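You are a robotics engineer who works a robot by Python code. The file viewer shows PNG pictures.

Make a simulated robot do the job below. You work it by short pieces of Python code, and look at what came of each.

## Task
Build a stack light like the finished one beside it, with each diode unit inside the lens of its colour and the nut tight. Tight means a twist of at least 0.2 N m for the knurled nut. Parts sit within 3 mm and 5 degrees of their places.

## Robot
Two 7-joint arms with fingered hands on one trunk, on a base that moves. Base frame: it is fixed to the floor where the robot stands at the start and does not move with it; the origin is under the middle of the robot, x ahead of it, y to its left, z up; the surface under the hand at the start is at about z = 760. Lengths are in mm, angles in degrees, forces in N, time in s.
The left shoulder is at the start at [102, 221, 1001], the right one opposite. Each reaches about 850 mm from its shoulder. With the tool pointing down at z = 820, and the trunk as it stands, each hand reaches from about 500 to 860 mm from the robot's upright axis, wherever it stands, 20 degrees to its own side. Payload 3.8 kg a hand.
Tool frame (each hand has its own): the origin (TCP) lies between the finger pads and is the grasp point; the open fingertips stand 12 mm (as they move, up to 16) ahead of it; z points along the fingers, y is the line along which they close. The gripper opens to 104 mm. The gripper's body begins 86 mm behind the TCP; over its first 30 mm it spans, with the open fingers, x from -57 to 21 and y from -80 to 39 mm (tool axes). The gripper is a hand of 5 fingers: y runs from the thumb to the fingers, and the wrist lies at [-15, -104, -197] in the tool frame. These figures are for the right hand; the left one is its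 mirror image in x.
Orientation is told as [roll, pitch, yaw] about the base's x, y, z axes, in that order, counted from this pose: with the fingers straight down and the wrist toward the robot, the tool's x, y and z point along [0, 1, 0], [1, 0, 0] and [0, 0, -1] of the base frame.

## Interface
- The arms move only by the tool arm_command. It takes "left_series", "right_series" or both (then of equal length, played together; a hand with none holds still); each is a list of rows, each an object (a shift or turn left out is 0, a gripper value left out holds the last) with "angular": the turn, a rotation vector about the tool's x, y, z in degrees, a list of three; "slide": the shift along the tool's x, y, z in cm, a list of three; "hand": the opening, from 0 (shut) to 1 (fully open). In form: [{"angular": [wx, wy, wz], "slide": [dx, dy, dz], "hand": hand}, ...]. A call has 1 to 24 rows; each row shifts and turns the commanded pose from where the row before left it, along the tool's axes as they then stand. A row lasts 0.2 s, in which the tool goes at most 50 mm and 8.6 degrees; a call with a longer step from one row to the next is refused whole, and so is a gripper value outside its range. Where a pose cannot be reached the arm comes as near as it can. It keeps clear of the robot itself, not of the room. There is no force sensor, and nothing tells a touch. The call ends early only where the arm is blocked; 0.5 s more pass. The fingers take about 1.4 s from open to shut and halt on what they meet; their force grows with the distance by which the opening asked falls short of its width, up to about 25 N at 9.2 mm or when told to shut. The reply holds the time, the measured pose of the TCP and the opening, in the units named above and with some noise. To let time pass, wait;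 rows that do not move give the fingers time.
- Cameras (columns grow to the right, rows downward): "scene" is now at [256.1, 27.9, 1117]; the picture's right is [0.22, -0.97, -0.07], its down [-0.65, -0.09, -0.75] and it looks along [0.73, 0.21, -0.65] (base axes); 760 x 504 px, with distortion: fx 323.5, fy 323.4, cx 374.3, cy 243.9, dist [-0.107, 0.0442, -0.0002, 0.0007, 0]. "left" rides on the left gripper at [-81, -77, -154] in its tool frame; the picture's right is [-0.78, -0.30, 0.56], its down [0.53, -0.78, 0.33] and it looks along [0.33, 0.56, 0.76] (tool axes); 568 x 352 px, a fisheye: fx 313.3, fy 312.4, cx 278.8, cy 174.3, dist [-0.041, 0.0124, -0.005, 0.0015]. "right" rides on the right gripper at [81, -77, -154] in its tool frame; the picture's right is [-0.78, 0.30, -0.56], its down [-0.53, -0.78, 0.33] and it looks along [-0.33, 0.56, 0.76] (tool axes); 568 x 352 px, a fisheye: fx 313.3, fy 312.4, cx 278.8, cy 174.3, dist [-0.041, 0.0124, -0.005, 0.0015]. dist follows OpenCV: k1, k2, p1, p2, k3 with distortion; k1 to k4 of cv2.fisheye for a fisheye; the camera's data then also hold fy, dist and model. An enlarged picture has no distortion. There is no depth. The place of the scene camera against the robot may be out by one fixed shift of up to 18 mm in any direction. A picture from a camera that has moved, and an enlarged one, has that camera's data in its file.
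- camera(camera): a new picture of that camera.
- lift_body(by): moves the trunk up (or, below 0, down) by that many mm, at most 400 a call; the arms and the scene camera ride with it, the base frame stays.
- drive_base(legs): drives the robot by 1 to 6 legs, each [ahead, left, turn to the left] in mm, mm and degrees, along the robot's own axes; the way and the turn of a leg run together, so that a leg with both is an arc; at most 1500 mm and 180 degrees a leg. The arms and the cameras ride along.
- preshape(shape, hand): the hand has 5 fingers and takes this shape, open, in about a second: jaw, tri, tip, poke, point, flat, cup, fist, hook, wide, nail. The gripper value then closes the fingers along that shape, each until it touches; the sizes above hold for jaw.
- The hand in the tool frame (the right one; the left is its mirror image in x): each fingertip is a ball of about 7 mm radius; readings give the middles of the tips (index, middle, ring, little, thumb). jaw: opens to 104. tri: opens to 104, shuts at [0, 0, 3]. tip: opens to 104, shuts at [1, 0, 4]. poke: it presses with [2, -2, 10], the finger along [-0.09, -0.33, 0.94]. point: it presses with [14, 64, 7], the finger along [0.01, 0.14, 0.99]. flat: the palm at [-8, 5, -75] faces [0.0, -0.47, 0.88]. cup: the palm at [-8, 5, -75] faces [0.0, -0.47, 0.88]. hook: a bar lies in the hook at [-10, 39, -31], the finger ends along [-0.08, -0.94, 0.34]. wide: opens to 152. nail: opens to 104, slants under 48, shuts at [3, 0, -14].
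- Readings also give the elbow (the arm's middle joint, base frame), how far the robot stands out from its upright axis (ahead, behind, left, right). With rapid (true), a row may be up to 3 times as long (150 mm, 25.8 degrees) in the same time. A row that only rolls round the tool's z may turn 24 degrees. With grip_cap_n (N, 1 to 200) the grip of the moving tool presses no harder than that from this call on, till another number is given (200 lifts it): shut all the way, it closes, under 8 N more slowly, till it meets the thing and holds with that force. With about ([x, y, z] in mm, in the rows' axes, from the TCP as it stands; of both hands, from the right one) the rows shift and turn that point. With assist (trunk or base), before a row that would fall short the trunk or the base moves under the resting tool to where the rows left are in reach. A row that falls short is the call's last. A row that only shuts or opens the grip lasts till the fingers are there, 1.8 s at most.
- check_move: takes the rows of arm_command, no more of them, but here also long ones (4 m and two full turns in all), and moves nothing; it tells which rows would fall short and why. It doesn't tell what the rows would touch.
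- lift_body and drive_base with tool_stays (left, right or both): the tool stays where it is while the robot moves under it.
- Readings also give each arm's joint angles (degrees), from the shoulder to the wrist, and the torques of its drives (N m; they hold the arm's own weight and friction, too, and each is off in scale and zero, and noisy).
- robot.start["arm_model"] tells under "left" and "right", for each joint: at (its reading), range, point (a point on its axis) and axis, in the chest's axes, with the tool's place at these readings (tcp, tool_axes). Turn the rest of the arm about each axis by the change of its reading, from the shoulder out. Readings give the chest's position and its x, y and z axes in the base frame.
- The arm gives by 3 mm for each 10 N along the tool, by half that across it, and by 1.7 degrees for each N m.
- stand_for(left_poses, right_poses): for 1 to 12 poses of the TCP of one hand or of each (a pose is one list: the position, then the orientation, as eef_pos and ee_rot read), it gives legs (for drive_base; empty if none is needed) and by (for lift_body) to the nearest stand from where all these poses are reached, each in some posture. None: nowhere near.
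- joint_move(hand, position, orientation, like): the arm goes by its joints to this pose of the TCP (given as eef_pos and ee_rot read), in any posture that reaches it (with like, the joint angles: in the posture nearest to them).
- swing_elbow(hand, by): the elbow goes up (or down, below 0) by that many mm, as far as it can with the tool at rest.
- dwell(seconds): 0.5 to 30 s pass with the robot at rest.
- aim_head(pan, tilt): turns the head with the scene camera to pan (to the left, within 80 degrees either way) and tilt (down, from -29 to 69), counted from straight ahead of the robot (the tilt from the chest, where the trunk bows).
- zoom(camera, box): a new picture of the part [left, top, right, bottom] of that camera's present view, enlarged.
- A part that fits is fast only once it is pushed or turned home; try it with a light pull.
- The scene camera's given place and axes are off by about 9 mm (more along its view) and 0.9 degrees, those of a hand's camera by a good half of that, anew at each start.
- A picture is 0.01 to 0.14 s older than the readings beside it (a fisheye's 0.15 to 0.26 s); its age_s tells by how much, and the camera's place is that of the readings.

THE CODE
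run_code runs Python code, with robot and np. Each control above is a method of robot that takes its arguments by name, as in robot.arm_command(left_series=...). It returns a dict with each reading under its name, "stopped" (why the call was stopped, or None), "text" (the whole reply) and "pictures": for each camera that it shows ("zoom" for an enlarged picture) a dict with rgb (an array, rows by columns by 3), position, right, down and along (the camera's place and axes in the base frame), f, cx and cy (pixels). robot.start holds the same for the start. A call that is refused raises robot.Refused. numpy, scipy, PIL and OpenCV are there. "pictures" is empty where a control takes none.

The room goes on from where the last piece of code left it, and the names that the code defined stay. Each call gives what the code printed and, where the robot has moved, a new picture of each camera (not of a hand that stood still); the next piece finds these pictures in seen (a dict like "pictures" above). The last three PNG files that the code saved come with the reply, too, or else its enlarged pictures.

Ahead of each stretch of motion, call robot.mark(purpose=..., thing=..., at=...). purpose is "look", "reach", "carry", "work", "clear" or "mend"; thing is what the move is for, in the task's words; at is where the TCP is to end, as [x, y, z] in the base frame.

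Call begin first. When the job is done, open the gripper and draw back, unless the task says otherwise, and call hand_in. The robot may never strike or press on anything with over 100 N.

Request:
begin()

```text
The code runs in /workdir/runs/start0.
time_s: 0.0
left_eef_pos: [463.8, 342.1, 1188.4]
left_ee_rot: [0.0, 0.0, 0.0]
left_opening: 103.5
left_shape: jaw
left_fingertips: [[-6.1, 58.4, 3.9], [10.9, 58.8, 3.8], [27.1, 60.4, -0.5], [43.5, 56.7, -19.2], [-0.2, -59.0, 1.9]]
left_joint angles: [146.3, 62.3, -65.2, 89.6, 90.0, -115.2, 27.3]
left_joint torques: [8.64, -4.58, 4.26, -0.78, -0.27, 0.84, 0.03]
left_elbow: [223.9, 466.4, 1105.4]
right_eef_pos: [466.7, -62.3, 1169.7]
right_ee_rot: [0.0, 0.0, 0.1]
right_opening: 103.7
right_shape: jaw
right_fingertips: [[5.8, 57.5, 2.8], [-10.5, 58.9, 3.8], [-28.3, 59.1, 0.1], [-43.2, 57.3, -19.0], [0.0, -59.1, 2.9]]
right_joint angles: [142.5, 27.2, -63.3, 92.6, -92.2, 115.2, -115.8]
right_joint torques: [11.69, -1.74, 5.11, -2.44, -0.88, -0.4, -0.03]
right_elbow: [323.3, -331.6, 1159.3]
trunk travel left (down, up): [-100.0, 356.0]
robot x, y, heading: [0.9, 0.0, -0.2]
stands out: [543.0, 316.0, 538.0, 407.0]
chest position: [63.8, -0.9, 1013.2]
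chest axes: [[0.9459, 0.0, -0.3246], [0.0, 1.0, -0.0001], [0.3246, 0.0001, 0.9459]]
head pan, tilt: [13.3, 22.5]
at 0 s; pictures: scene, right, left
```

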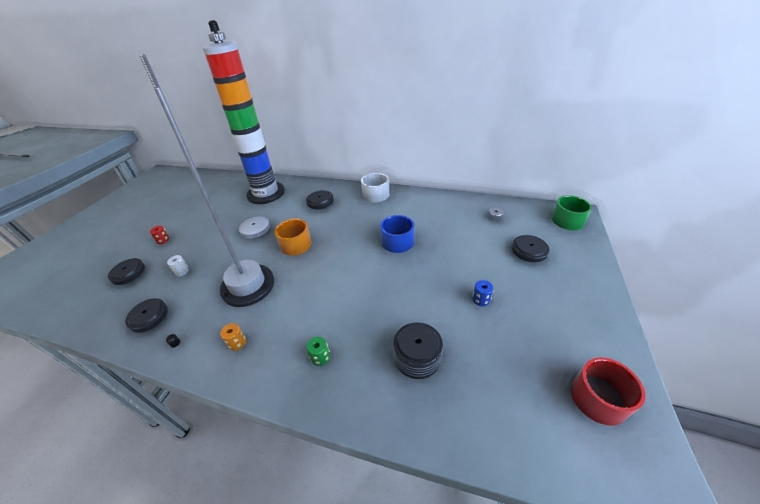

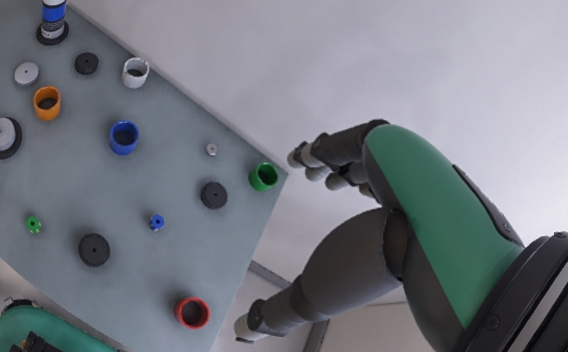

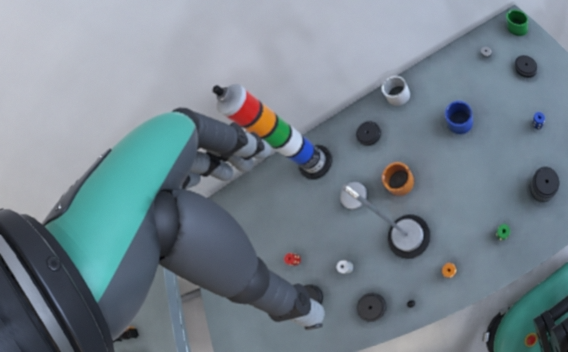

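```python
import numpy as np, cv2
from PIL import Image
print(robot.start.keys())
print(robot.start["arm_model"])
for k,v in robot.start['pictures'].items():
    print(k,{a:(b if a!='rgb' else b.shape) for a,b in v.items()})
z1=robot.zoom(camera="scene",box=[170,10,320,210])
print({a:(b if a!='rgb' else b.shape) for a,b in z1['pictures']['zoom'].items()})
z2=robot.zoom(camera="scene",box=[90,190,330,370])
z3=robot.zoom(camera="scene",box=[280,160,620,400])
```

```text
dict_keys(['stopped', 'text', 'time_s', 'left_eef_pos', 'left_ee_rot', 'left_opening', 'left_shape', 'left_fingertips', 'left_joint angles', 'left_joint torques', 'left_elbow', 'right_eef_pos', 'right_ee_rot', 'right_opening', 'right_shape', 'right_fingertips', 'right_joint angles', 'right_joint torques', 'right_elbow', 'trunk travel left (down, up)', 'robot x, y, heading', 'stands out', 'chest position', 'chest axes', 'head pan, tilt', 'pictures', 'arm_model'])
{'left': {'at': [146.31, 62.29, -65.16, 89.58, 89.98, -115.17, 27.32], 'range': [[-66.0, 170.0], [-23.0, 147.0], [-147.0, 147.0], [2.0, 144.0], [-164.0, 164.0], [-115.0, 115.0], [-172.0, 172.0]], 'point': [[39.6, 152.0, 0.2], [39.6, 221.0, 0.2], [62.2, 298.6, 34.1], [117.7, 467.1, 139.9], [135.6, 449.7, 246.0], [157.4, 357.1, 447.7], [203.0, 357.1, 416.9]], 'axis': [[0.0, -1.0, -0.0001], [-0.8322, -0.0001, 0.5545], [-0.2578, -0.8853, -0.387], [0.9614, -0.1953, -0.1937], [-0.0978, 0.4155, -0.9043], [-0.2567, -0.8885, -0.3804], [-0.8287, -0.0002, 0.5597]], 'slides': [False, False, False, False, False, False, False], 'tcp': [320.3, 342.1, 295.1], 'tool_axes': [[-0.0002, 1.0, 0.0001], [0.9457, 0.0002, 0.325], [0.325, 0.0001, -0.9457]]}, 'right': {'at': [142.47, 27.22, -63.35, 92.58, -92.17, 115.16, -115.85], 'range': [[-66.0, 170.0], [-23.0, 147.0], [-147.0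, 147.0], [2.0, 144.0], [-164.0, 164.0], [-115.0, 115.0], [-172.0, 172.0]], 'point': [[39.6, -152.2, 0.2], [39.6, -221.2, 0.2], [87.0, -261.3, 62.0], [194.6, -331.2, 223.8], [196.6, -258.2, 304.8], [167.4, -76.5, 430.8], [212.9, -76.5, 400.0]], 'axis': [[0.0, -1.0, -0.0001], [0.7932, 0.0001, -0.6089], [0.5415, -0.4574, 0.7054], [-0.8339, -0.399, 0.3814], [-0.1313, 0.8145, 0.5651], [-0.5041, 0.4359, -0.7455], [0.8284, 0.0001, -0.5601]], 'slides': [False, False, False, False, False, False, False], 'tcp': [330.2, -61.5, 278.1], 'tool_axes': [[-0.0001, 1.0, 0.0], [0.9459, 0.0001, 0.3245], [0.3245, 0.0001, -0.9459]]}}
scene {'position': array([ 256.1,   27.9, 1117. ]), 'right': array([ 0.2171, -0.9733, -0.0744]), 'down': array([-0.652 , -0.0878, -0.7531]), 'along': array([ 0.7265,  0.212 , -0.6536]), 'f': 323.5, 'cx': 374.3, 'cy': 243.9, 'fy': 323.4, 'dist': array([-0.107 ,  0.0442, -0.0002,  0.0007,  0.    ]), 'model': 'radial', 'age_s': 0.041, 'rgb': (504, 760, 3)}
right {'position': array([ 389.1,   19.6, 1323.3]), 'right': array([ 0.2977, -0.7753,  0.557 ]), 'down': array([-0.7761, -0.5363, -0.3316]), 'along': array([ 0.5558, -0.3335, -0.7614]), 'f': 313.3, 'cx': 278.8, 'cy': 174.3, 'fy': 312.4, 'dist': array([-0.041 ,  0.0124, -0.005 ,  0.0015]), 'model': 'fisheye', 'age_s': 0.198, 'rgb': (352, 568, 3)}
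left {'position': array([ 386.4,  261.5, 1342.8]), 'right': array([-0.2974, -0.7752, -0.5574]), 'down': array([-0.7762,  0.5363, -0.3317]), 'along': array([ 0.556 ,  0.334 , -0.7611]), 'f': 313.3, 'cx': 278.8, 'cy': 174.3, 'fy': 312.4, 'dist': array([-0.041 ,  0.0124, -0.005 ,  0.0015]), 'model': 'fisheye', 'age_s': 0.197, 'rgb': (352, 568, 3)}
{'position': array([ 256.1,   27.9, 1117. ]), 'right': array([ 0.2171, -0.9733, -0.0744]), 'down': array([-0.652 , -0.0878, -0.7531]), 'along': array([ 0.7265,  0.212 , -0.6536]), 'f': 755.8, 'cx': 699.0, 'cy': 584.1, 'age_s': 0.041, 'rgb': (505, 760, 3)}
at 0 s; pictures: 002_zoom.png, 003_zoom.png, 004_zoom.png
```

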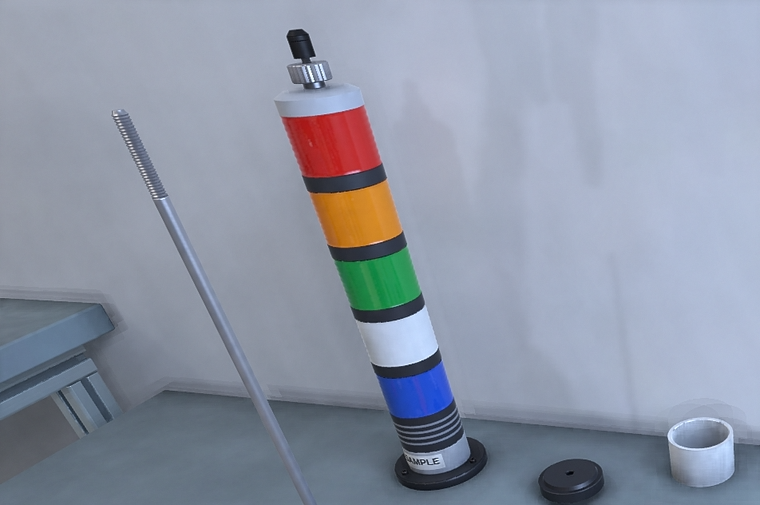

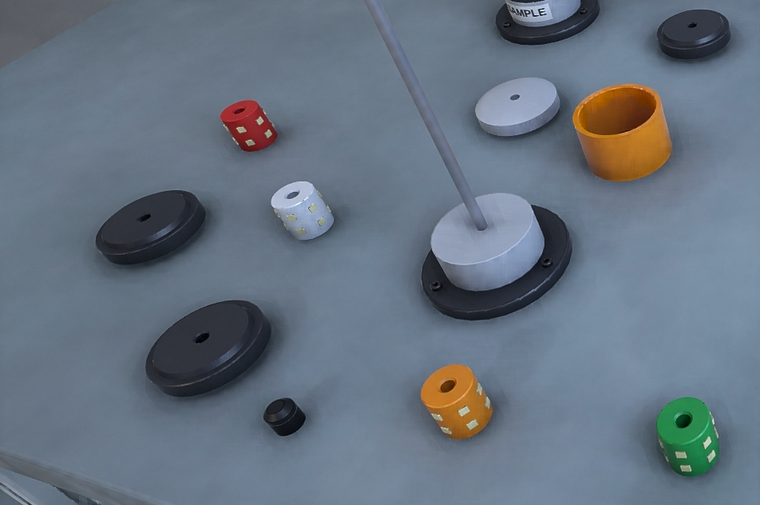

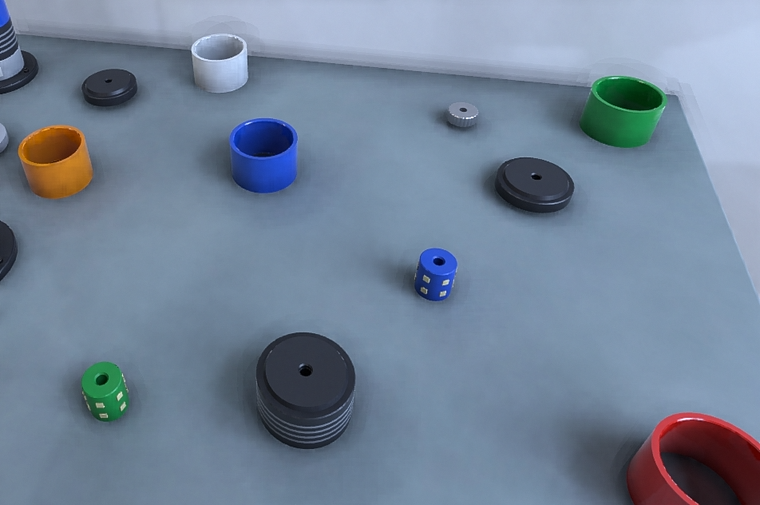

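```python
Z={}
def zm(name,cam,box):
    r=robot.zoom(camera=cam,box=box)
    p=r['pictures']['zoom']; Z[name]=p
    Image.fromarray(p['rgb']).save(f'{name}.png')
    return p
zm('s_top','scene',[170,10,280,93])
zm('s_bot','scene',[215,135,325,208])
zm('rodtop','scene',[100,40,210,113])
```

```text
at 0 s; pictures: s_top.png, s_bot.png, rodtop.png
```

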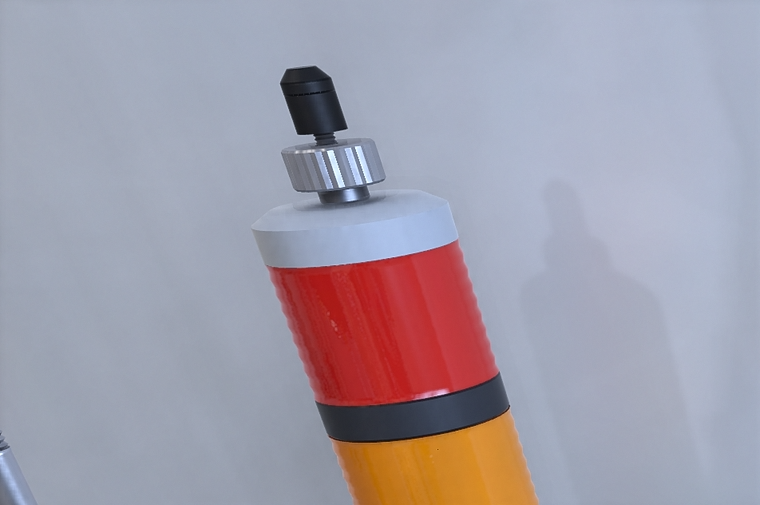

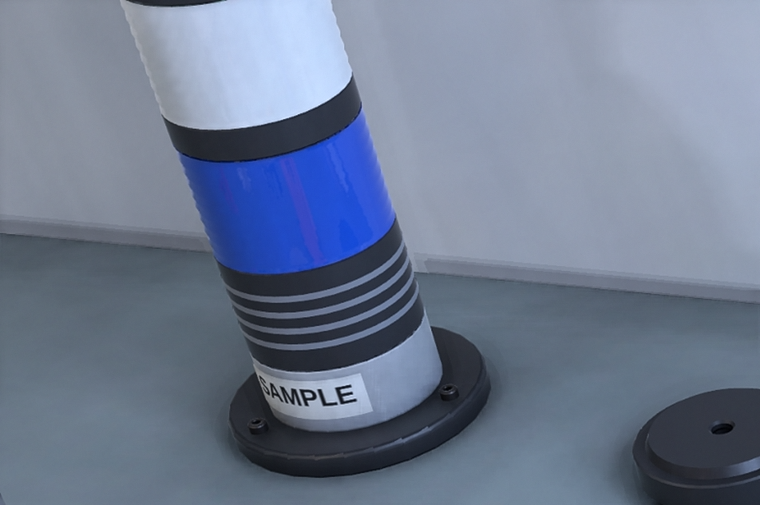

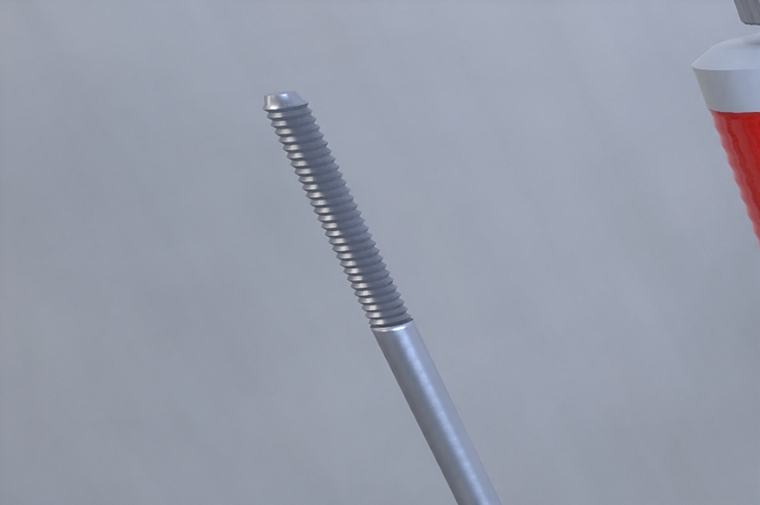

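```python
zm('nut','scene',[470,185,600,270])
zm('cap','scene',[115,285,245,370])
zm('base','scene',[205,205,325,310])
```

```text
at 0 s; pictures: nut.png, cap.png, base.png
```

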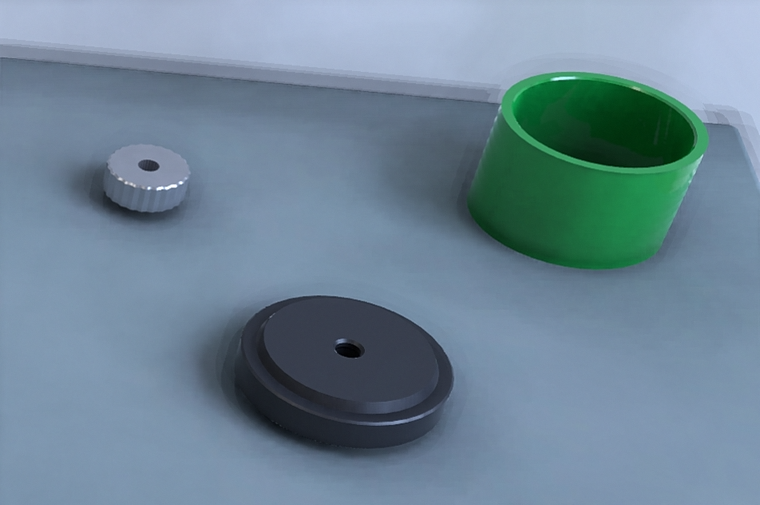

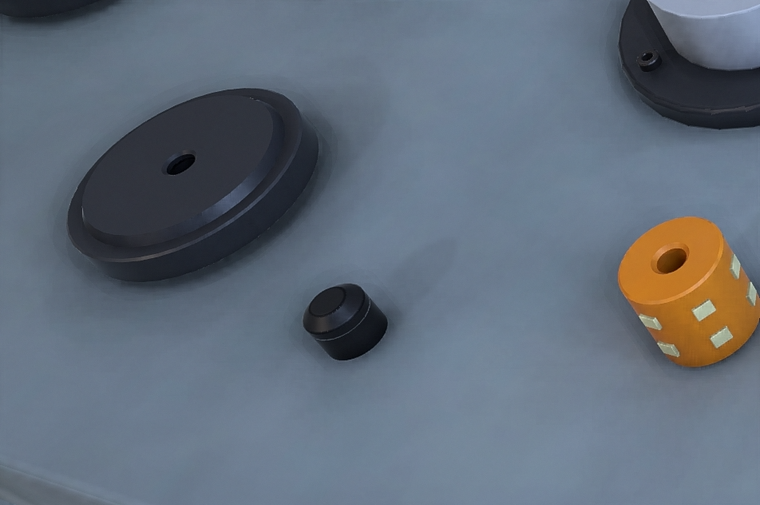

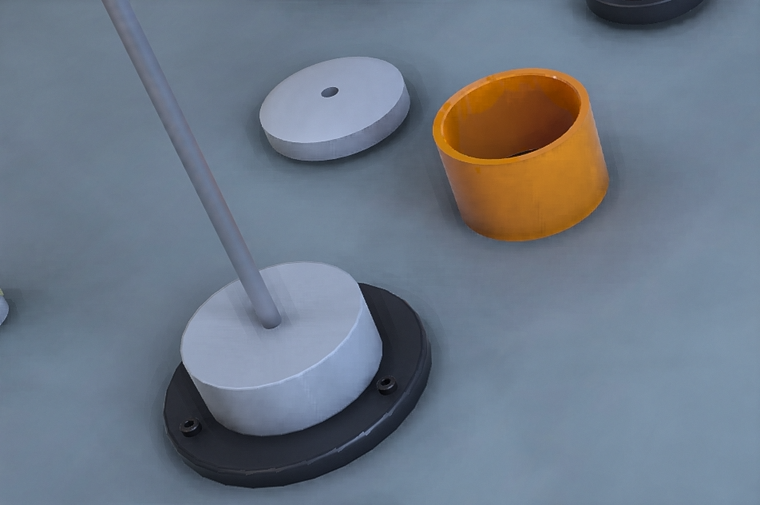

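```python
zm('buz','scene',[370,270,520,385])
zm('red','scene',[545,340,675,435])
zm('lens','scene',[295,165,435,260])
```

```text
at 0 s; pictures: buz.png, red.png, lens.png
```

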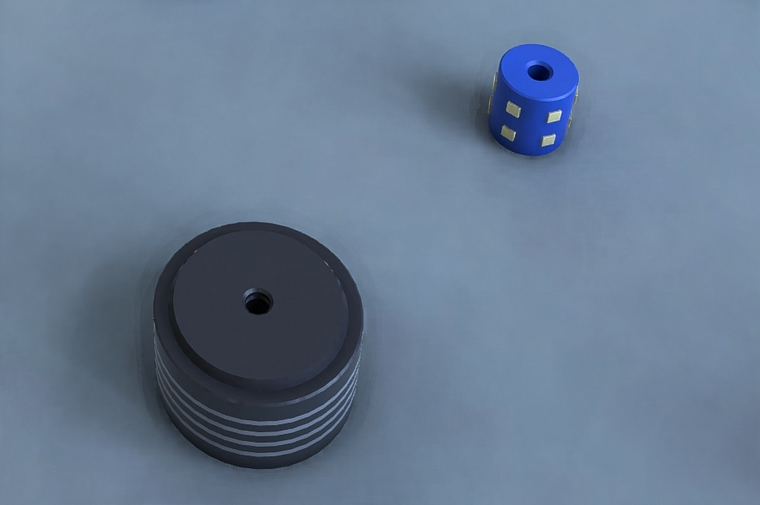

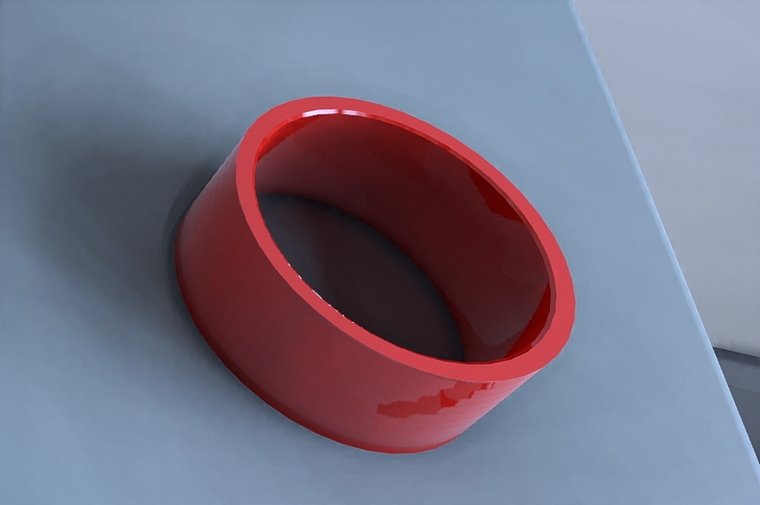

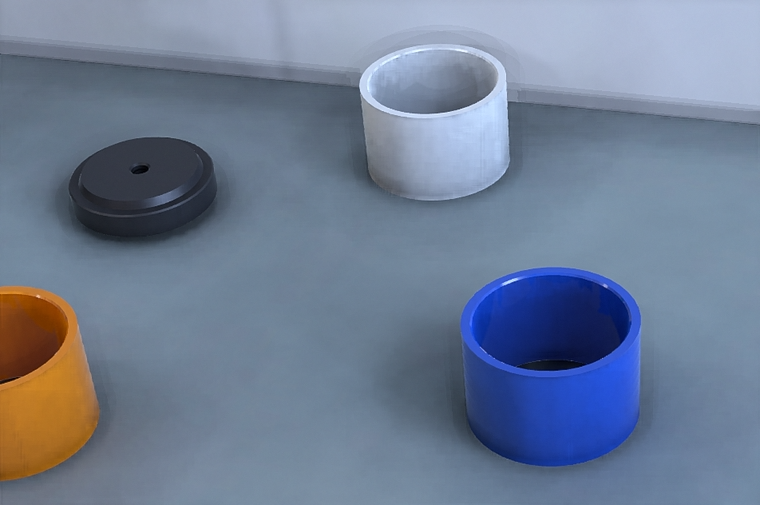

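```python
zm('L1','left',[270,160,470,330])
zm('L2','left',[420,0,568,260])
zm('R1','right',[0,0,170,170])
```

```text
at 0 s; pictures: L1.png, L2.png, R1.png
```

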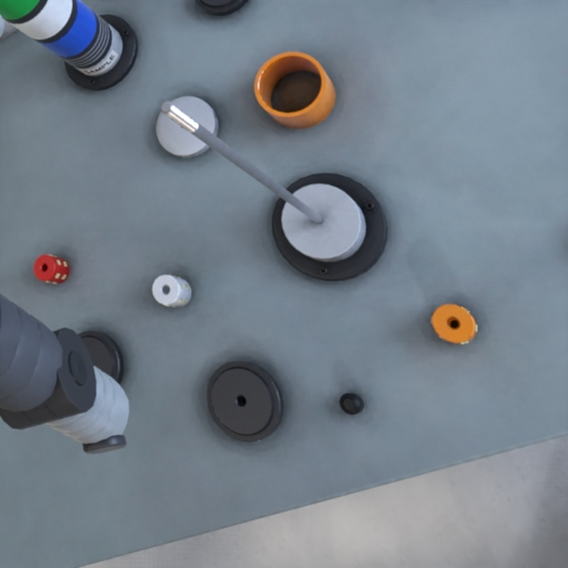

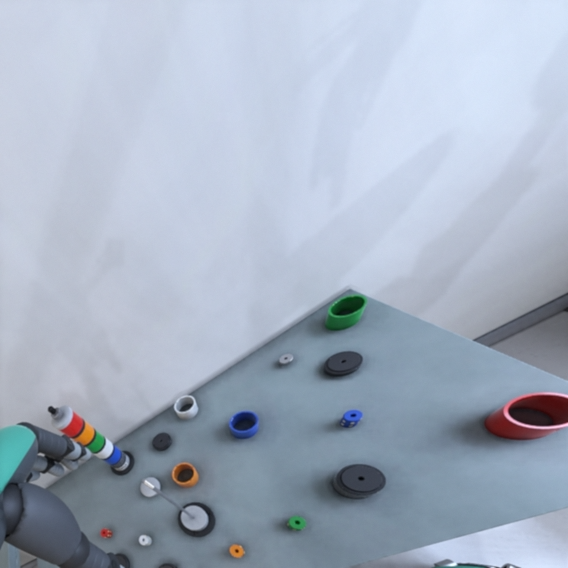

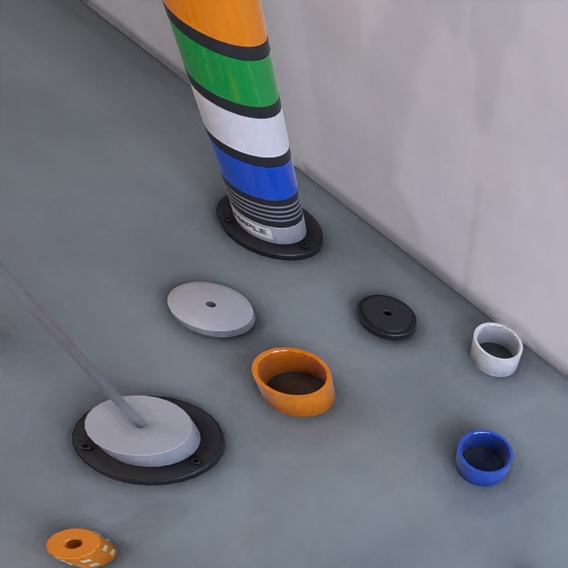

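```python
lib = r'''
import numpy as np, cv2
from PIL import Image
from scipy.spatial.transform import Rotation as Rot
from scipy.optimize import least_squares
def camR(p): 
    R=np.array([p['right'],p['down'],p['along']],float)
    u,s,vt=np.linalg.svd(R); return u@vt
def Kof(p): return np.array([[p['f'],0,p['cx']],[0,p.get('fy',p['f']),p['cy']],[0,0,1.]])
def proj(p,X):
    X=np.atleast_2d(np.array(X,float)); c=(X-p['position'])@camR(p).T
    m=p.get('model')
    x=c[:,0]/c[:,2]; y=c[:,1]/c[:,2]
    if m=='fisheye':
        r=np.hypot(c[:,0],c[:,1]); th=np.arctan2(r,c[:,2]); k=p['dist']
        td=th*(1+k[0]*th**2+k[1]*th**4+k[2]*th**6+k[3]*th**8); x=c[:,0]/np.maximum(r,1e-9)*td; y=c[:,1]/np.maximum(r,1e-9)*td
    elif m=='radial':
        k=p['dist']; r2=x*x+y*y; s=1+k[0]*r2+k[1]*r2**2+k[4]*r2**3
        x,y=x*s+2*k[2]*x*y+k[3]*(r2+2*x*x), y*s+k[2]*(r2+2*y*y)+2*k[3]*x*y
    return np.stack([p['f']*x+p['cx'],p.get('fy',p['f'])*y+p['cy']],1)
def ray(p,u,v):
    m=p.get('model'); pt=np.array([[[u,v]]],float)
    if m=='fisheye': x,y=cv2.fisheye.undistortPoints(pt,Kof(p),np.array(p['dist'],float))[0,0]
    elif m=='radial': x,y=cv2.undistortPointsIter(pt,Kof(p),np.array(p['dist'],float),None,None,(3,100,1e-9))[0,0]
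    else: x,y=(u-p['cx'])/p['f'],(v-p['cy'])/p.get('fy',p['f'])
    d=camR(p).T@np.array([x,y,1.]); return np.array(p['position'],float),d/np.linalg.norm(d)
def onz(p,u,v,z):
    o,d=ray(p,u,v); return o+d*(z-o[2])/d[2]
def tri(rays):
    A=np.zeros((3,3));b=np.zeros(3)
    for o,d in rays:
        M=np.eye(3)-np.outer(d,d);A+=M;b+=M@o
    X=np.linalg.solve(A,b)
    return X,[float(np.linalg.norm(np.cross(X-o,d))) for o,d in rays]
'''
open('lib.py','w').write(lib); exec(lib)
np.set_printoptions(precision=1,suppress=True,linewidth=160)
P0=robot.start['pictures']
rough={
'buz':dict(scene=(418,341),right=(94,250),left=(546,182)),
'd_blue':dict(scene=(484,285),right=(157,222),left=(539,118)),
'd_green':dict(scene=(318,343),right=(32,223),left=(503,231)),
'd_orange':dict(scene=(230,330),left=(449,270)),
'd_white':dict(scene=(175,259),left=(342,266)),
'd_red':dict(scene=(157,229),left=(289,258)),
'disc1':dict(scene=(531,245),right=(214,195),left=(527,65)),
'disc2':dict(scene=(319,197),right=(86,62),left=(368,132)),
'disc3':dict(scene=(144,312),left=(370,306)),
'disc4':dict(scene=(125,268)),
'top':dict(scene=(253,224),right=(25,72),left=(353,195)),
'nut':dict(scene=(496,211),right=(212,149),left=(486,50)),
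'cap':dict(scene=(171,338),left=(411,303)),
'l_blue':dict(scene=(398,224),right=(124,133),left=(459,112)),
'l_white':dict(scene=(375,180),right=(135,68),left=(393,86)),
'l_green':dict(scene=(573,204),right=(265,174),left=(517,17)),
'l_orange':dict(scene=(291,229),right=(46,98),left=(396,176)),
'l_red':dict(scene=(614,384),right=(193,313)),
'rodfoot':dict(scene=(241,271),left=(406,235)),
'rodtop':dict(scene=(142,56),left=(347,188)),
'samp':dict(scene=(212,22),left=(215,89)),
}
RX={}
for k,v in rough.items():
    if len(v)>1:
        X,e=tri([ray(P0[c],*uv) for c,uv in v.items()])
    else: X=onz(P0['scene'],*v['scene'],772);e=[]
    RX[k]=X
    print(k,X,np.round(e,1))
```

```text
buz [446.3  45.2 808.8] [2.2 6.6 4.7]
d_blue [547.6 -27.5 799.8] [1.5 6.3 5. ]
d_green [425.9 158.1 802.6] [5.1 7.8 5.3]
d_orange [426.7 274.1 798.5] [2.7 2.7]
d_white [531.4 446.5 794.8] [3.9 3.9]
d_red [600.2 547.3 792.1] [4.4 4.4]
disc1 [ 657.8 -104.2  783.7] [1.9 4.3 5.4]
disc2 [747.8 278.7 782.9] [4.4 7.2 5.3]
disc3 [437.2 431.1 783.5] [2. 2.]
disc4 [519.6 555.4 772. ] []
top [642.9 369.  787.2] [6.6 8.1 4.6]
nut [748.6 -57.8 779.2] [1.9 5.3 6.7]
cap [408.2 359.9 783. ] [2.3 2.3]
l_blue [652.4 104.4 806.6] [2.5 6.1 5.5]
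l_white [795.8 176.2 799.1] [4.9 8.4 6.8]
l_green [ 756.9 -182.2  800.8] [2.9 5.5 8.2]
l_orange [619.1 276.6 804.3] [4.8 7.4 4.9]
l_red [ 427.8 -146.7  811.2] [3.2 3.2]
rodfoot [521.2 313.1 799.4] [3.2 3.2]
rodtop [ 522.7  313.5 1079.9] [3.9 3.9]
samp [ 789.9  423.6 1083.1] [4.1 4.1]
at 0 s; pictures: none, as the robot has not moved
```

```python
lib2=r'''
SIZE={'scene':(760,504),'left':(568,352),'right':(568,352)}
def zoomat(cam,X,half_mm,full):
    # full: a present full picture dict of that camera
    X=np.array(X,float)
    d=X-full['position']; d/=np.linalg.norm(d)
    a=np.cross(d,[0.1,0.2,1.]); a/=np.linalg.norm(a); b=np.cross(d,a)
    t=np.linspace(0,2*np.pi,16)
    uv=proj(full,X+half_mm*(np.outer(np.cos(t),a)+np.outer(np.sin(t),b)))
    W,H=SIZE[cam]
    l,t_=np.floor(uv.min(0)); r,b_=np.ceil(uv.max(0))
    box=[max(0,l),max(0,t_),min(W,r),min(H,b_)]
    if box[2]-box[0]<8 or box[3]-box[1]<8: return None
    return robot.zoom(camera=cam,box=[int(x) for x in box])['pictures']['zoom']
def lookat(p,X,half_mm,n=300,up=(0,0,1)):
    X=np.array(X,float); d=X-p['position']; D=np.linalg.norm(d); d/=D
    r=np.cross(d,up); r/=np.linalg.norm(r); dn=np.cross(d,r)
    f=n/2/half_mm*D
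    q=dict(position=np.array(p['position'],float),right=r,down=dn,along=d,f=f,cx=(n-1)/2,cy=(n-1)/2)
    uu,vv=np.meshgrid(np.arange(n),np.arange(n))
    pts=p['position']+D*(d+np.outer((uu.ravel()-q['cx'])/f,r)+np.outer((vv.ravel()-q['cy'])/f,dn))
    m=proj(p,pts).astype(np.float32).reshape(n,n,2)
    q['rgb']=cv2.remap(np.ascontiguousarray(p['rgb']),m[...,0],m[...,1],cv2.INTER_CUBIC)
    return q
def montage(ims,cols,name,labels=None):
    h=max(i.shape[0] for i in ims); w=max(i.shape[1] for i in ims)
    rows=(len(ims)+cols-1)//cols
    M=np.zeros((rows*h,cols*w,3),np.uint8)
    for k,i in enumerate(ims):
        i=np.ascontiguousarray(i).copy()
        if labels: cv2.putText(i,str(labels[k]),(3,13),cv2.FONT_HERSHEY_SIMPLEX,0.45,(255,255,0),1)
        M[k//cols*h:k//cols*h+i.shape[0],k%cols*w:k%cols*w+i.shape[1]]=i
    Image.fromarray(M).save(name)
def circ(c,r,n=48,ax=(0,0,1),a0=0,a1=360):
    ax=np.array(ax,float); ax/=np.linalg.norm(ax)
    e1=np.cross([0,1,0],ax); e1/=np.linalg.norm(e1); e2=np.cross(ax,e1)
    t=np.radians(np.linspace(a0,a1,n,endpoint=(a1-a0)<360))
    return np.array(c,float)+r*(np.outer(np.cos(t),e1)+np.outer(np.sin(t),e2))
def dots(im,uv,col=(255,0,255),r=1):
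    for u,v in uv:
        if np.isfinite(u) and abs(u)<5000 and abs(v)<5000: cv2.circle(im,(int(round(u*16)),int(round(v*16))),int(r*16),col,-1,cv2.LINE_AA,4)
    return im
def gam(im,g=0.6): return (255*(im/255.)**g).astype(np.uint8)
'''
open('lib2.py','w').write(lib2); exec(lib2)
ZP={}
for k,v in rough.items():
    for c in v:
        X=RX[k]-[0,0,10]
        p=zoomat(c,X,55,P0[c])
        if p is not None: ZP[k,c]=p
LA={}
keys=[kk for kk in ZP if not kk[0].startswith('l_')]
for kk in ZP:
    uv=rough[kk[0]][kk[1]]
    o,d=ray(P0[kk[1]],*uv); X=o+d*np.linalg.norm(RX[kk[0]]-o)
    LA[kk]=lookat(ZP[kk],X,40 if kk[0][:2] not in('d_','nu','ca') else 25,n=240)
print(len(keys))
montage([gam(LA[k]['rgb']) for k in keys[:20]],5,'m1.png',keys[:20])
montage([gam(LA[k]['rgb']) for k in keys[20:]],5,'m2.png',keys[20:])
k2=[kk for kk in ZP if kk[0].startswith('l_')]
montage([gam(LA[k]['rgb']) for k in k2],5,'m3.png',k2)
```

```text
38
at 0 s; pictures: m1.png, m2.png, m3.png
```

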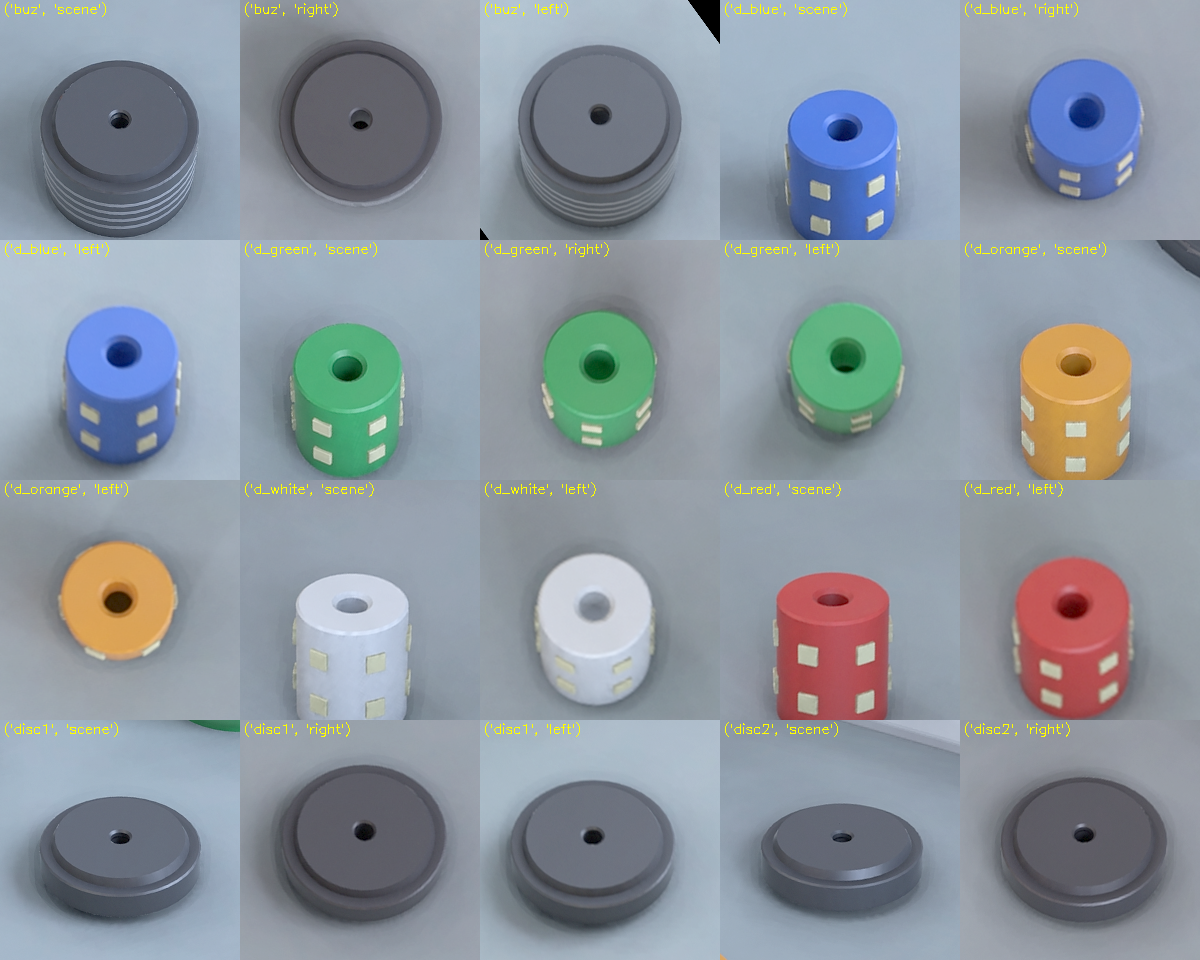

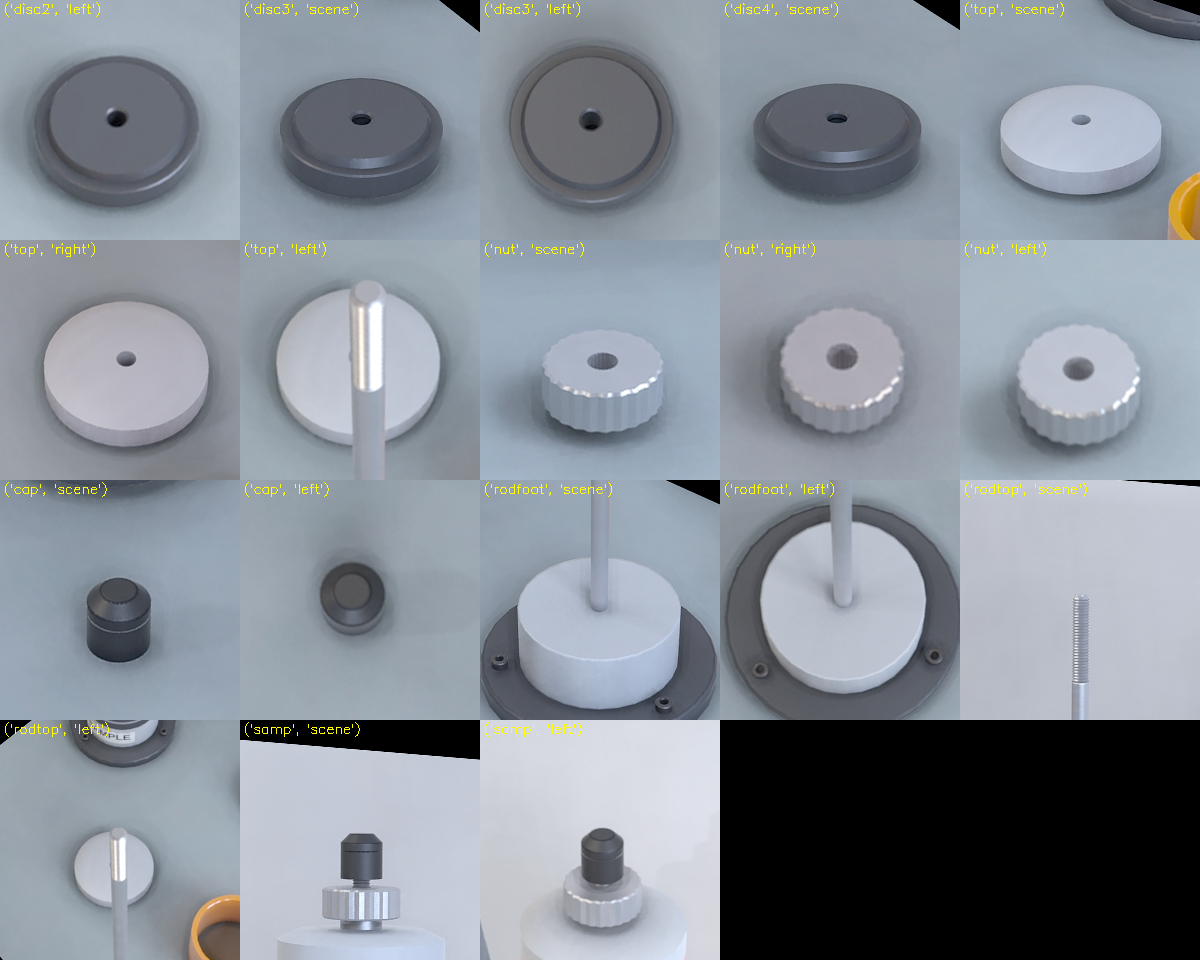

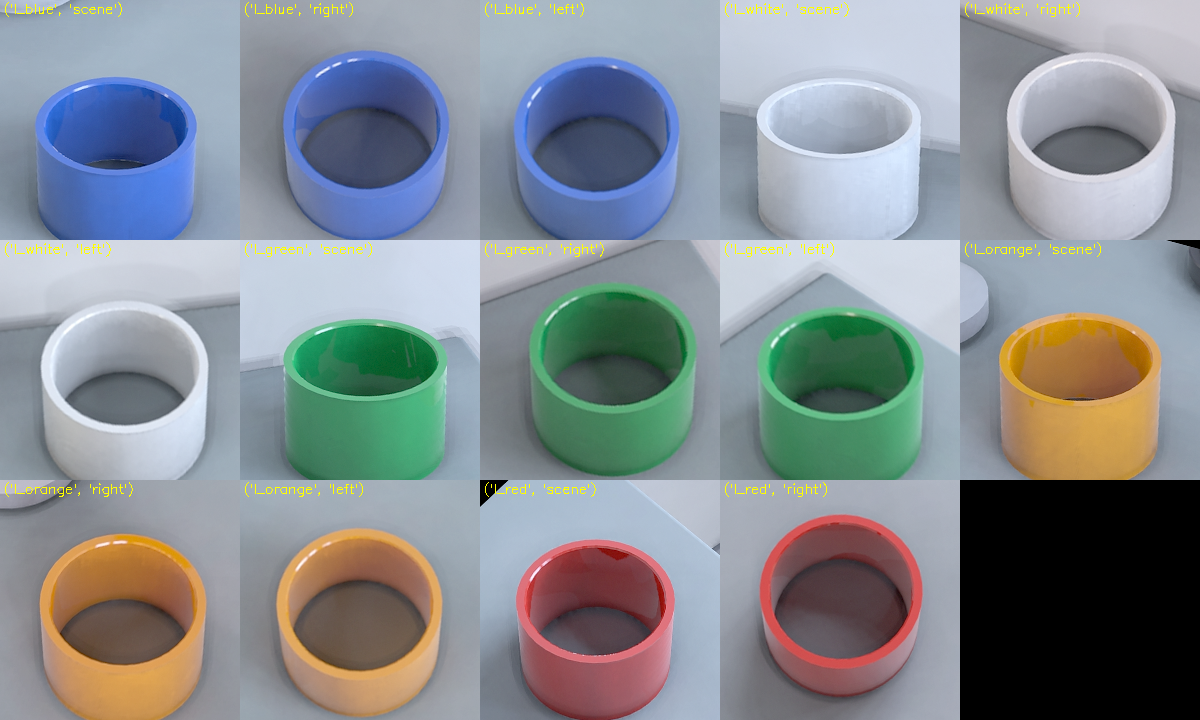

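```python
cl={
('buz','scene'):(120,119),('buz','right'):(121,119),('buz','left'):(120,114),
('d_blue','scene'):(123,127),('d_blue','right'):(126,110),('d_blue','left'):(123,112),
('d_green','scene'):(109,126),('d_green','right'):(119,124),('d_green','left'):(127,116),
('d_orange','scene'):(116,122),('d_orange','left'):(118,119),
('d_white','scene'):(112,123),('d_white','left'):(114,124),
('d_red','scene'):(113,119),('d_red','left'):(112,124),
('disc1','scene'):(120,117),('disc1','right'):(124,110),('disc1','left'):(113,115),
('disc2','scene'):(122,117),('disc2','right'):(123,113),('disc2','left'):(117,117),
('disc3','scene'):(121,118),('disc3','left'):(110,119),('disc4','scene'):(116,117),
('top','scene'):(121,120),('top','right'):(126,118),
('nut','scene'):(122,121),('nut','right'):(122,116),('nut','left'):(119,129),
('cap','scene'):(119,107),('cap','left'):(111,111),
('rodfoot','scene'):(119,126),('rodfoot','left'):(123,119),
('rodtop','scene'):(121,115),('rodtop','left'):(118,112),
('samp','scene'):(122,114),('samp','left'):(122,114),
('l_blue','scene'):(115.5,126),('l_blue','right'):(126.5,120),('l_blue','left'):(117,128),
('l_white','scene'):(119,118),('l_white','right'):(131,117),('l_white','left'):(124.5,127),
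('l_green','scene'):(126,120),('l_green','right'):(132.5,108),('l_green','left'):(121,124),
('l_orange','scene'):(120.5,119),('l_orange','right'):(123,123),('l_orange','left'):(119,125),
('l_red','scene'):(115.5,122),('l_red','right'):(121,111.5)}
OBS0=[]
for kk,uv in cl.items():
    o,d=ray(LA[kk],*uv)
    OBS0.append((kk[0],kk[1],camR(P0[kk[1]])@d))
names=list(rough)
def zc(n): return 'd' if n[:2]=='d_' else 'l' if n[:2]=='l_' else 'disc' if n[:4]=='disc' else n
zcl=sorted(set(zc(n) for n in names))
cams=['scene','left','right']
def unpack(x):
    C={c:x[6*i:6*i+6] for i,c in enumerate(cams)}
    zz=dict(zip(zcl,x[18:18+len(zcl)])); xy=x[18+len(zcl):].reshape(-1,2)
    return C,{n:np.r_[xy[i],zz[zc(n)]] for i,n in enumerate(names)}
def res(x):
    C,X=unpack(x); r=[]
    for n,c,dc in OBS0:
        R=camR(P0[c]); o=P0[c]['position']+R.T@C[c][:3]; d=R.T@Rot.from_rotvec(np.radians(C[c][3:])).apply(dc)
        r+=list(np.cross(X[n]-o,d)/0.4)
    r+=list((X['rodtop']-X['rodfoot'])[:2]/0.3)
    for c in cams:
        s=(8,0.6) if c=='scene' else (3,0.35)
        r+=list(C[c][:3]/s[0])+list(C[c][3:]/s[1])
    return np.array(r)
x0=np.r_[np.zeros(18),[np.mean([RX[n][2] for n in names if zc(n)==z]) for z in zcl],np.concatenate([RX[n][:2] for n in names])]
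sol=least_squares(res,x0)
C0,X0=unpack(sol.x)
print(np.sqrt(np.mean(sol.fun**2)))
for c in C0: print(c,np.round(C0[c],2).tolist())
for n in X0: print(n,X0[n])
e=np.linalg.norm(sol.fun[:3*len(OBS0)].reshape(-1,3),axis=1)*0.4
print([(o[0],o[1],round(a,1)) for o,a in zip(OBS0,e) if a>0.6])
```

```text
0.3350852757129418
scene [1.67, 6.26, -11.61, 0.21, -0.37, -0.72]
left [0.87, 0.19, -1.97, -0.29, -0.07, 0.3]
right [-1.25, -3.05, 2.18, -0.01, 0.27, 0.3]
buz [447.4  43.4 798.3]
d_blue [551.2 -31.8 789.3]
d_green [424.9 160.  789.3]
d_orange [420.8 277.9 789.3]
d_white [524.  452.5 789.3]
d_red [592.  553.5 789.3]
disc1 [ 663.8 -108.5  777. ]
disc2 [753.6 283.  777. ]
disc3 [428.9 437.4 777. ]
disc4 [500.1 550.2 777. ]
top [649.1 376.8 776.2]
nut [750.7 -58.8 775.4]
cap [400.8 366.2 777.3]
l_blue [656.7 105.4 796.5]
l_white [797.6 176.3 796.5]
l_green [ 760.3 -187.8  796.5]
l_orange [621.5 280.1 796.5]
l_red [ 431.9 -156.   796.5]
rodfoot [517.  316.6 791.3]
rodtop [ 517.   316.6 1084.5]
samp [ 774.1  421.  1090.8]
[]
at 0 s; pictures: none, as the robot has not moved
```

```python
CC={c:np.array(C0[c]) for c in C0}
lib3=r'''
def fix(p,cam):
    q=dict(p); R=camR(p); c=CC[cam]
    q['position']=np.array(p['position'],float)+R.T@c[:3]
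    R2=(R.T@Rot.from_rotvec(np.radians(c[3:])).as_matrix()).T
    q['right'],q['down'],q['along']=R2
    return q
def planeview(p,O,ex,ey,w,h,s):
    # picture of the plane O+a*ex+b*ey; a in +-w/2 to the right, b in +-h/2 upward; s px/mm
    W,H=int(w*s),int(h*s)
    a=(np.arange(W)-W/2)/s; b=(H/2-np.arange(H))/s
    A,B=np.meshgrid(a,b)
    pts=np.array(O,float)+np.outer(A.ravel(),ex)+np.outer(B.ravel(),ey)
    m=proj(p,pts).astype(np.float32).reshape(H,W,2)
    return cv2.remap(np.ascontiguousarray(p['rgb']),m[...,0],m[...,1],cv2.INTER_CUBIC)
def elev(p,O,w,h,s,grid=10,g=0.7):
    O=np.array(O,float); d=O-p['position']; d[2]=0; d/=np.linalg.norm(d); ex=np.cross(d,[0,0,1.])
    im=gam(planeview(p,O,ex,np.array([0,0,1.]),w,h,s),g); H,W=im.shape[:2]
    for z in np.arange(np.ceil((O[2]-h/2)/grid)*grid,O[2]+h/2,grid):
        v=int(round(H/2-(z-O[2])*s)); cv2.line(im,(0,v),(10,v),(255,255,0),1); cv2.line(im,(W//2-3,v),(W//2+3,v),(255,0,255),1)
        cv2.putText(im,'%d'%z,(12,v+4),cv2.FONT_HERSHEY_SIMPLEX,0.35,(255,255,0),1)
    for a in np.arange(-int(w/2/grid)*grid,w/2,grid):
        u=int(round(W/2+a*s)); cv2.line(im,(u,H-8),(u,H),(255,255,0),1)
    return im
'''
open('lib3.py','w').write(lib3); exec(lib3)
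S=X0['samp']; RT=X0['rodtop']
ims=[]
for zc_ in (1060,960,860,790):
    p=fix(zoomat('scene',[S[0],S[1],zc_],75,P0['scene']),'scene')
    ims.append(elev(p,[S[0],S[1],zc_],75,110,4.2))
montage(ims,4,'m1.png')
p=fix(zoomat('scene',RT-[0,0,20],40,P0['scene']),'scene')
a=elev(p,RT-[0,0,20],30,50,14,5)
p=fix(zoomat('scene',S-[0,0,25],50,P0['scene']),'scene')
b=elev(p,S-[0,0,25],60,60,700/60,5)
montage([a,b],2,'m2.png')
```

```text
at 0 s; pictures: m1.png, m2.png
```

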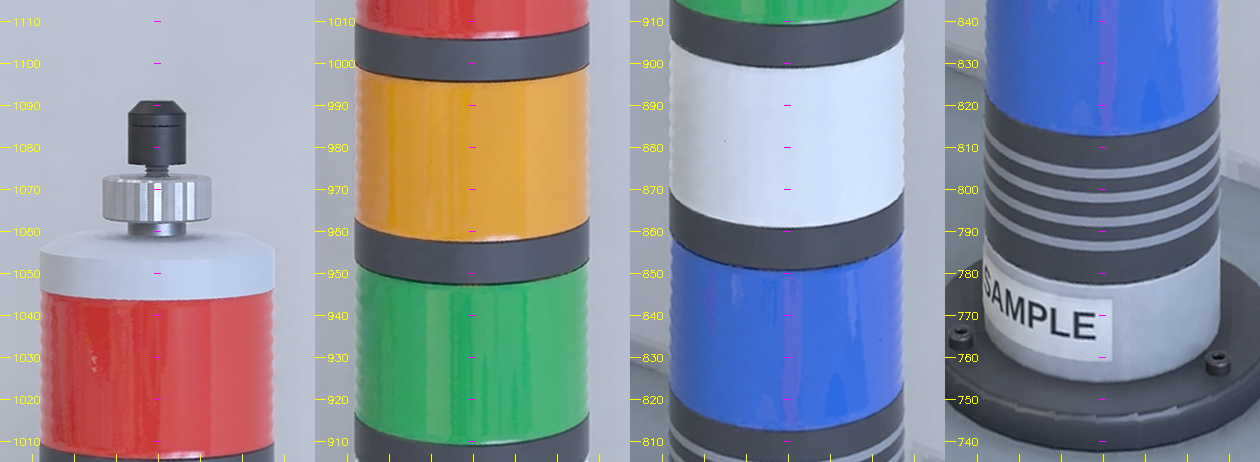

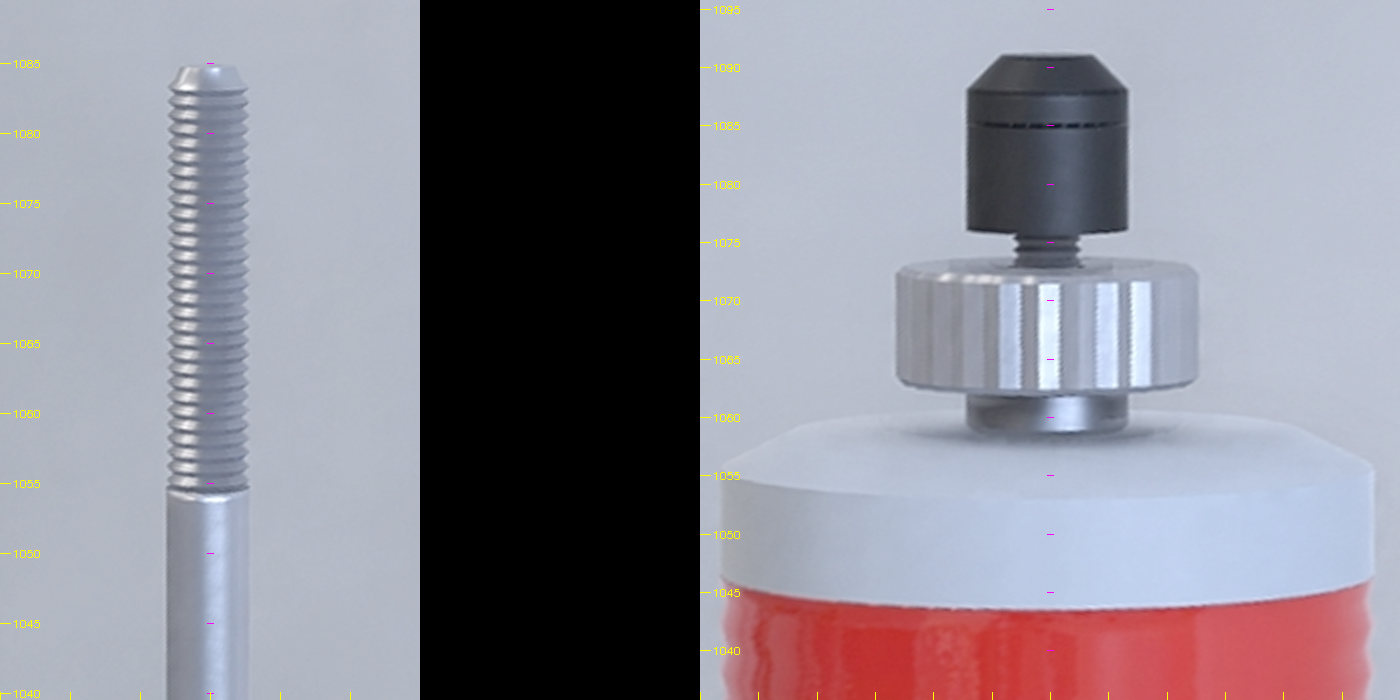

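```python
ims=[];lab=['l_white','disc2','buz','d_red','top','nut','cap','rodfoot']
for n in lab:
    X=X0[n].copy(); X[2]=778
    p=fix(zoomat('scene',X,48,P0['scene']),'scene')
    ims.append(elev(p,X,70,80,5.5,5,0.55))
montage(ims,4,'m1.png',lab)
```

```text
at 0 s; pictures: m1.png
```

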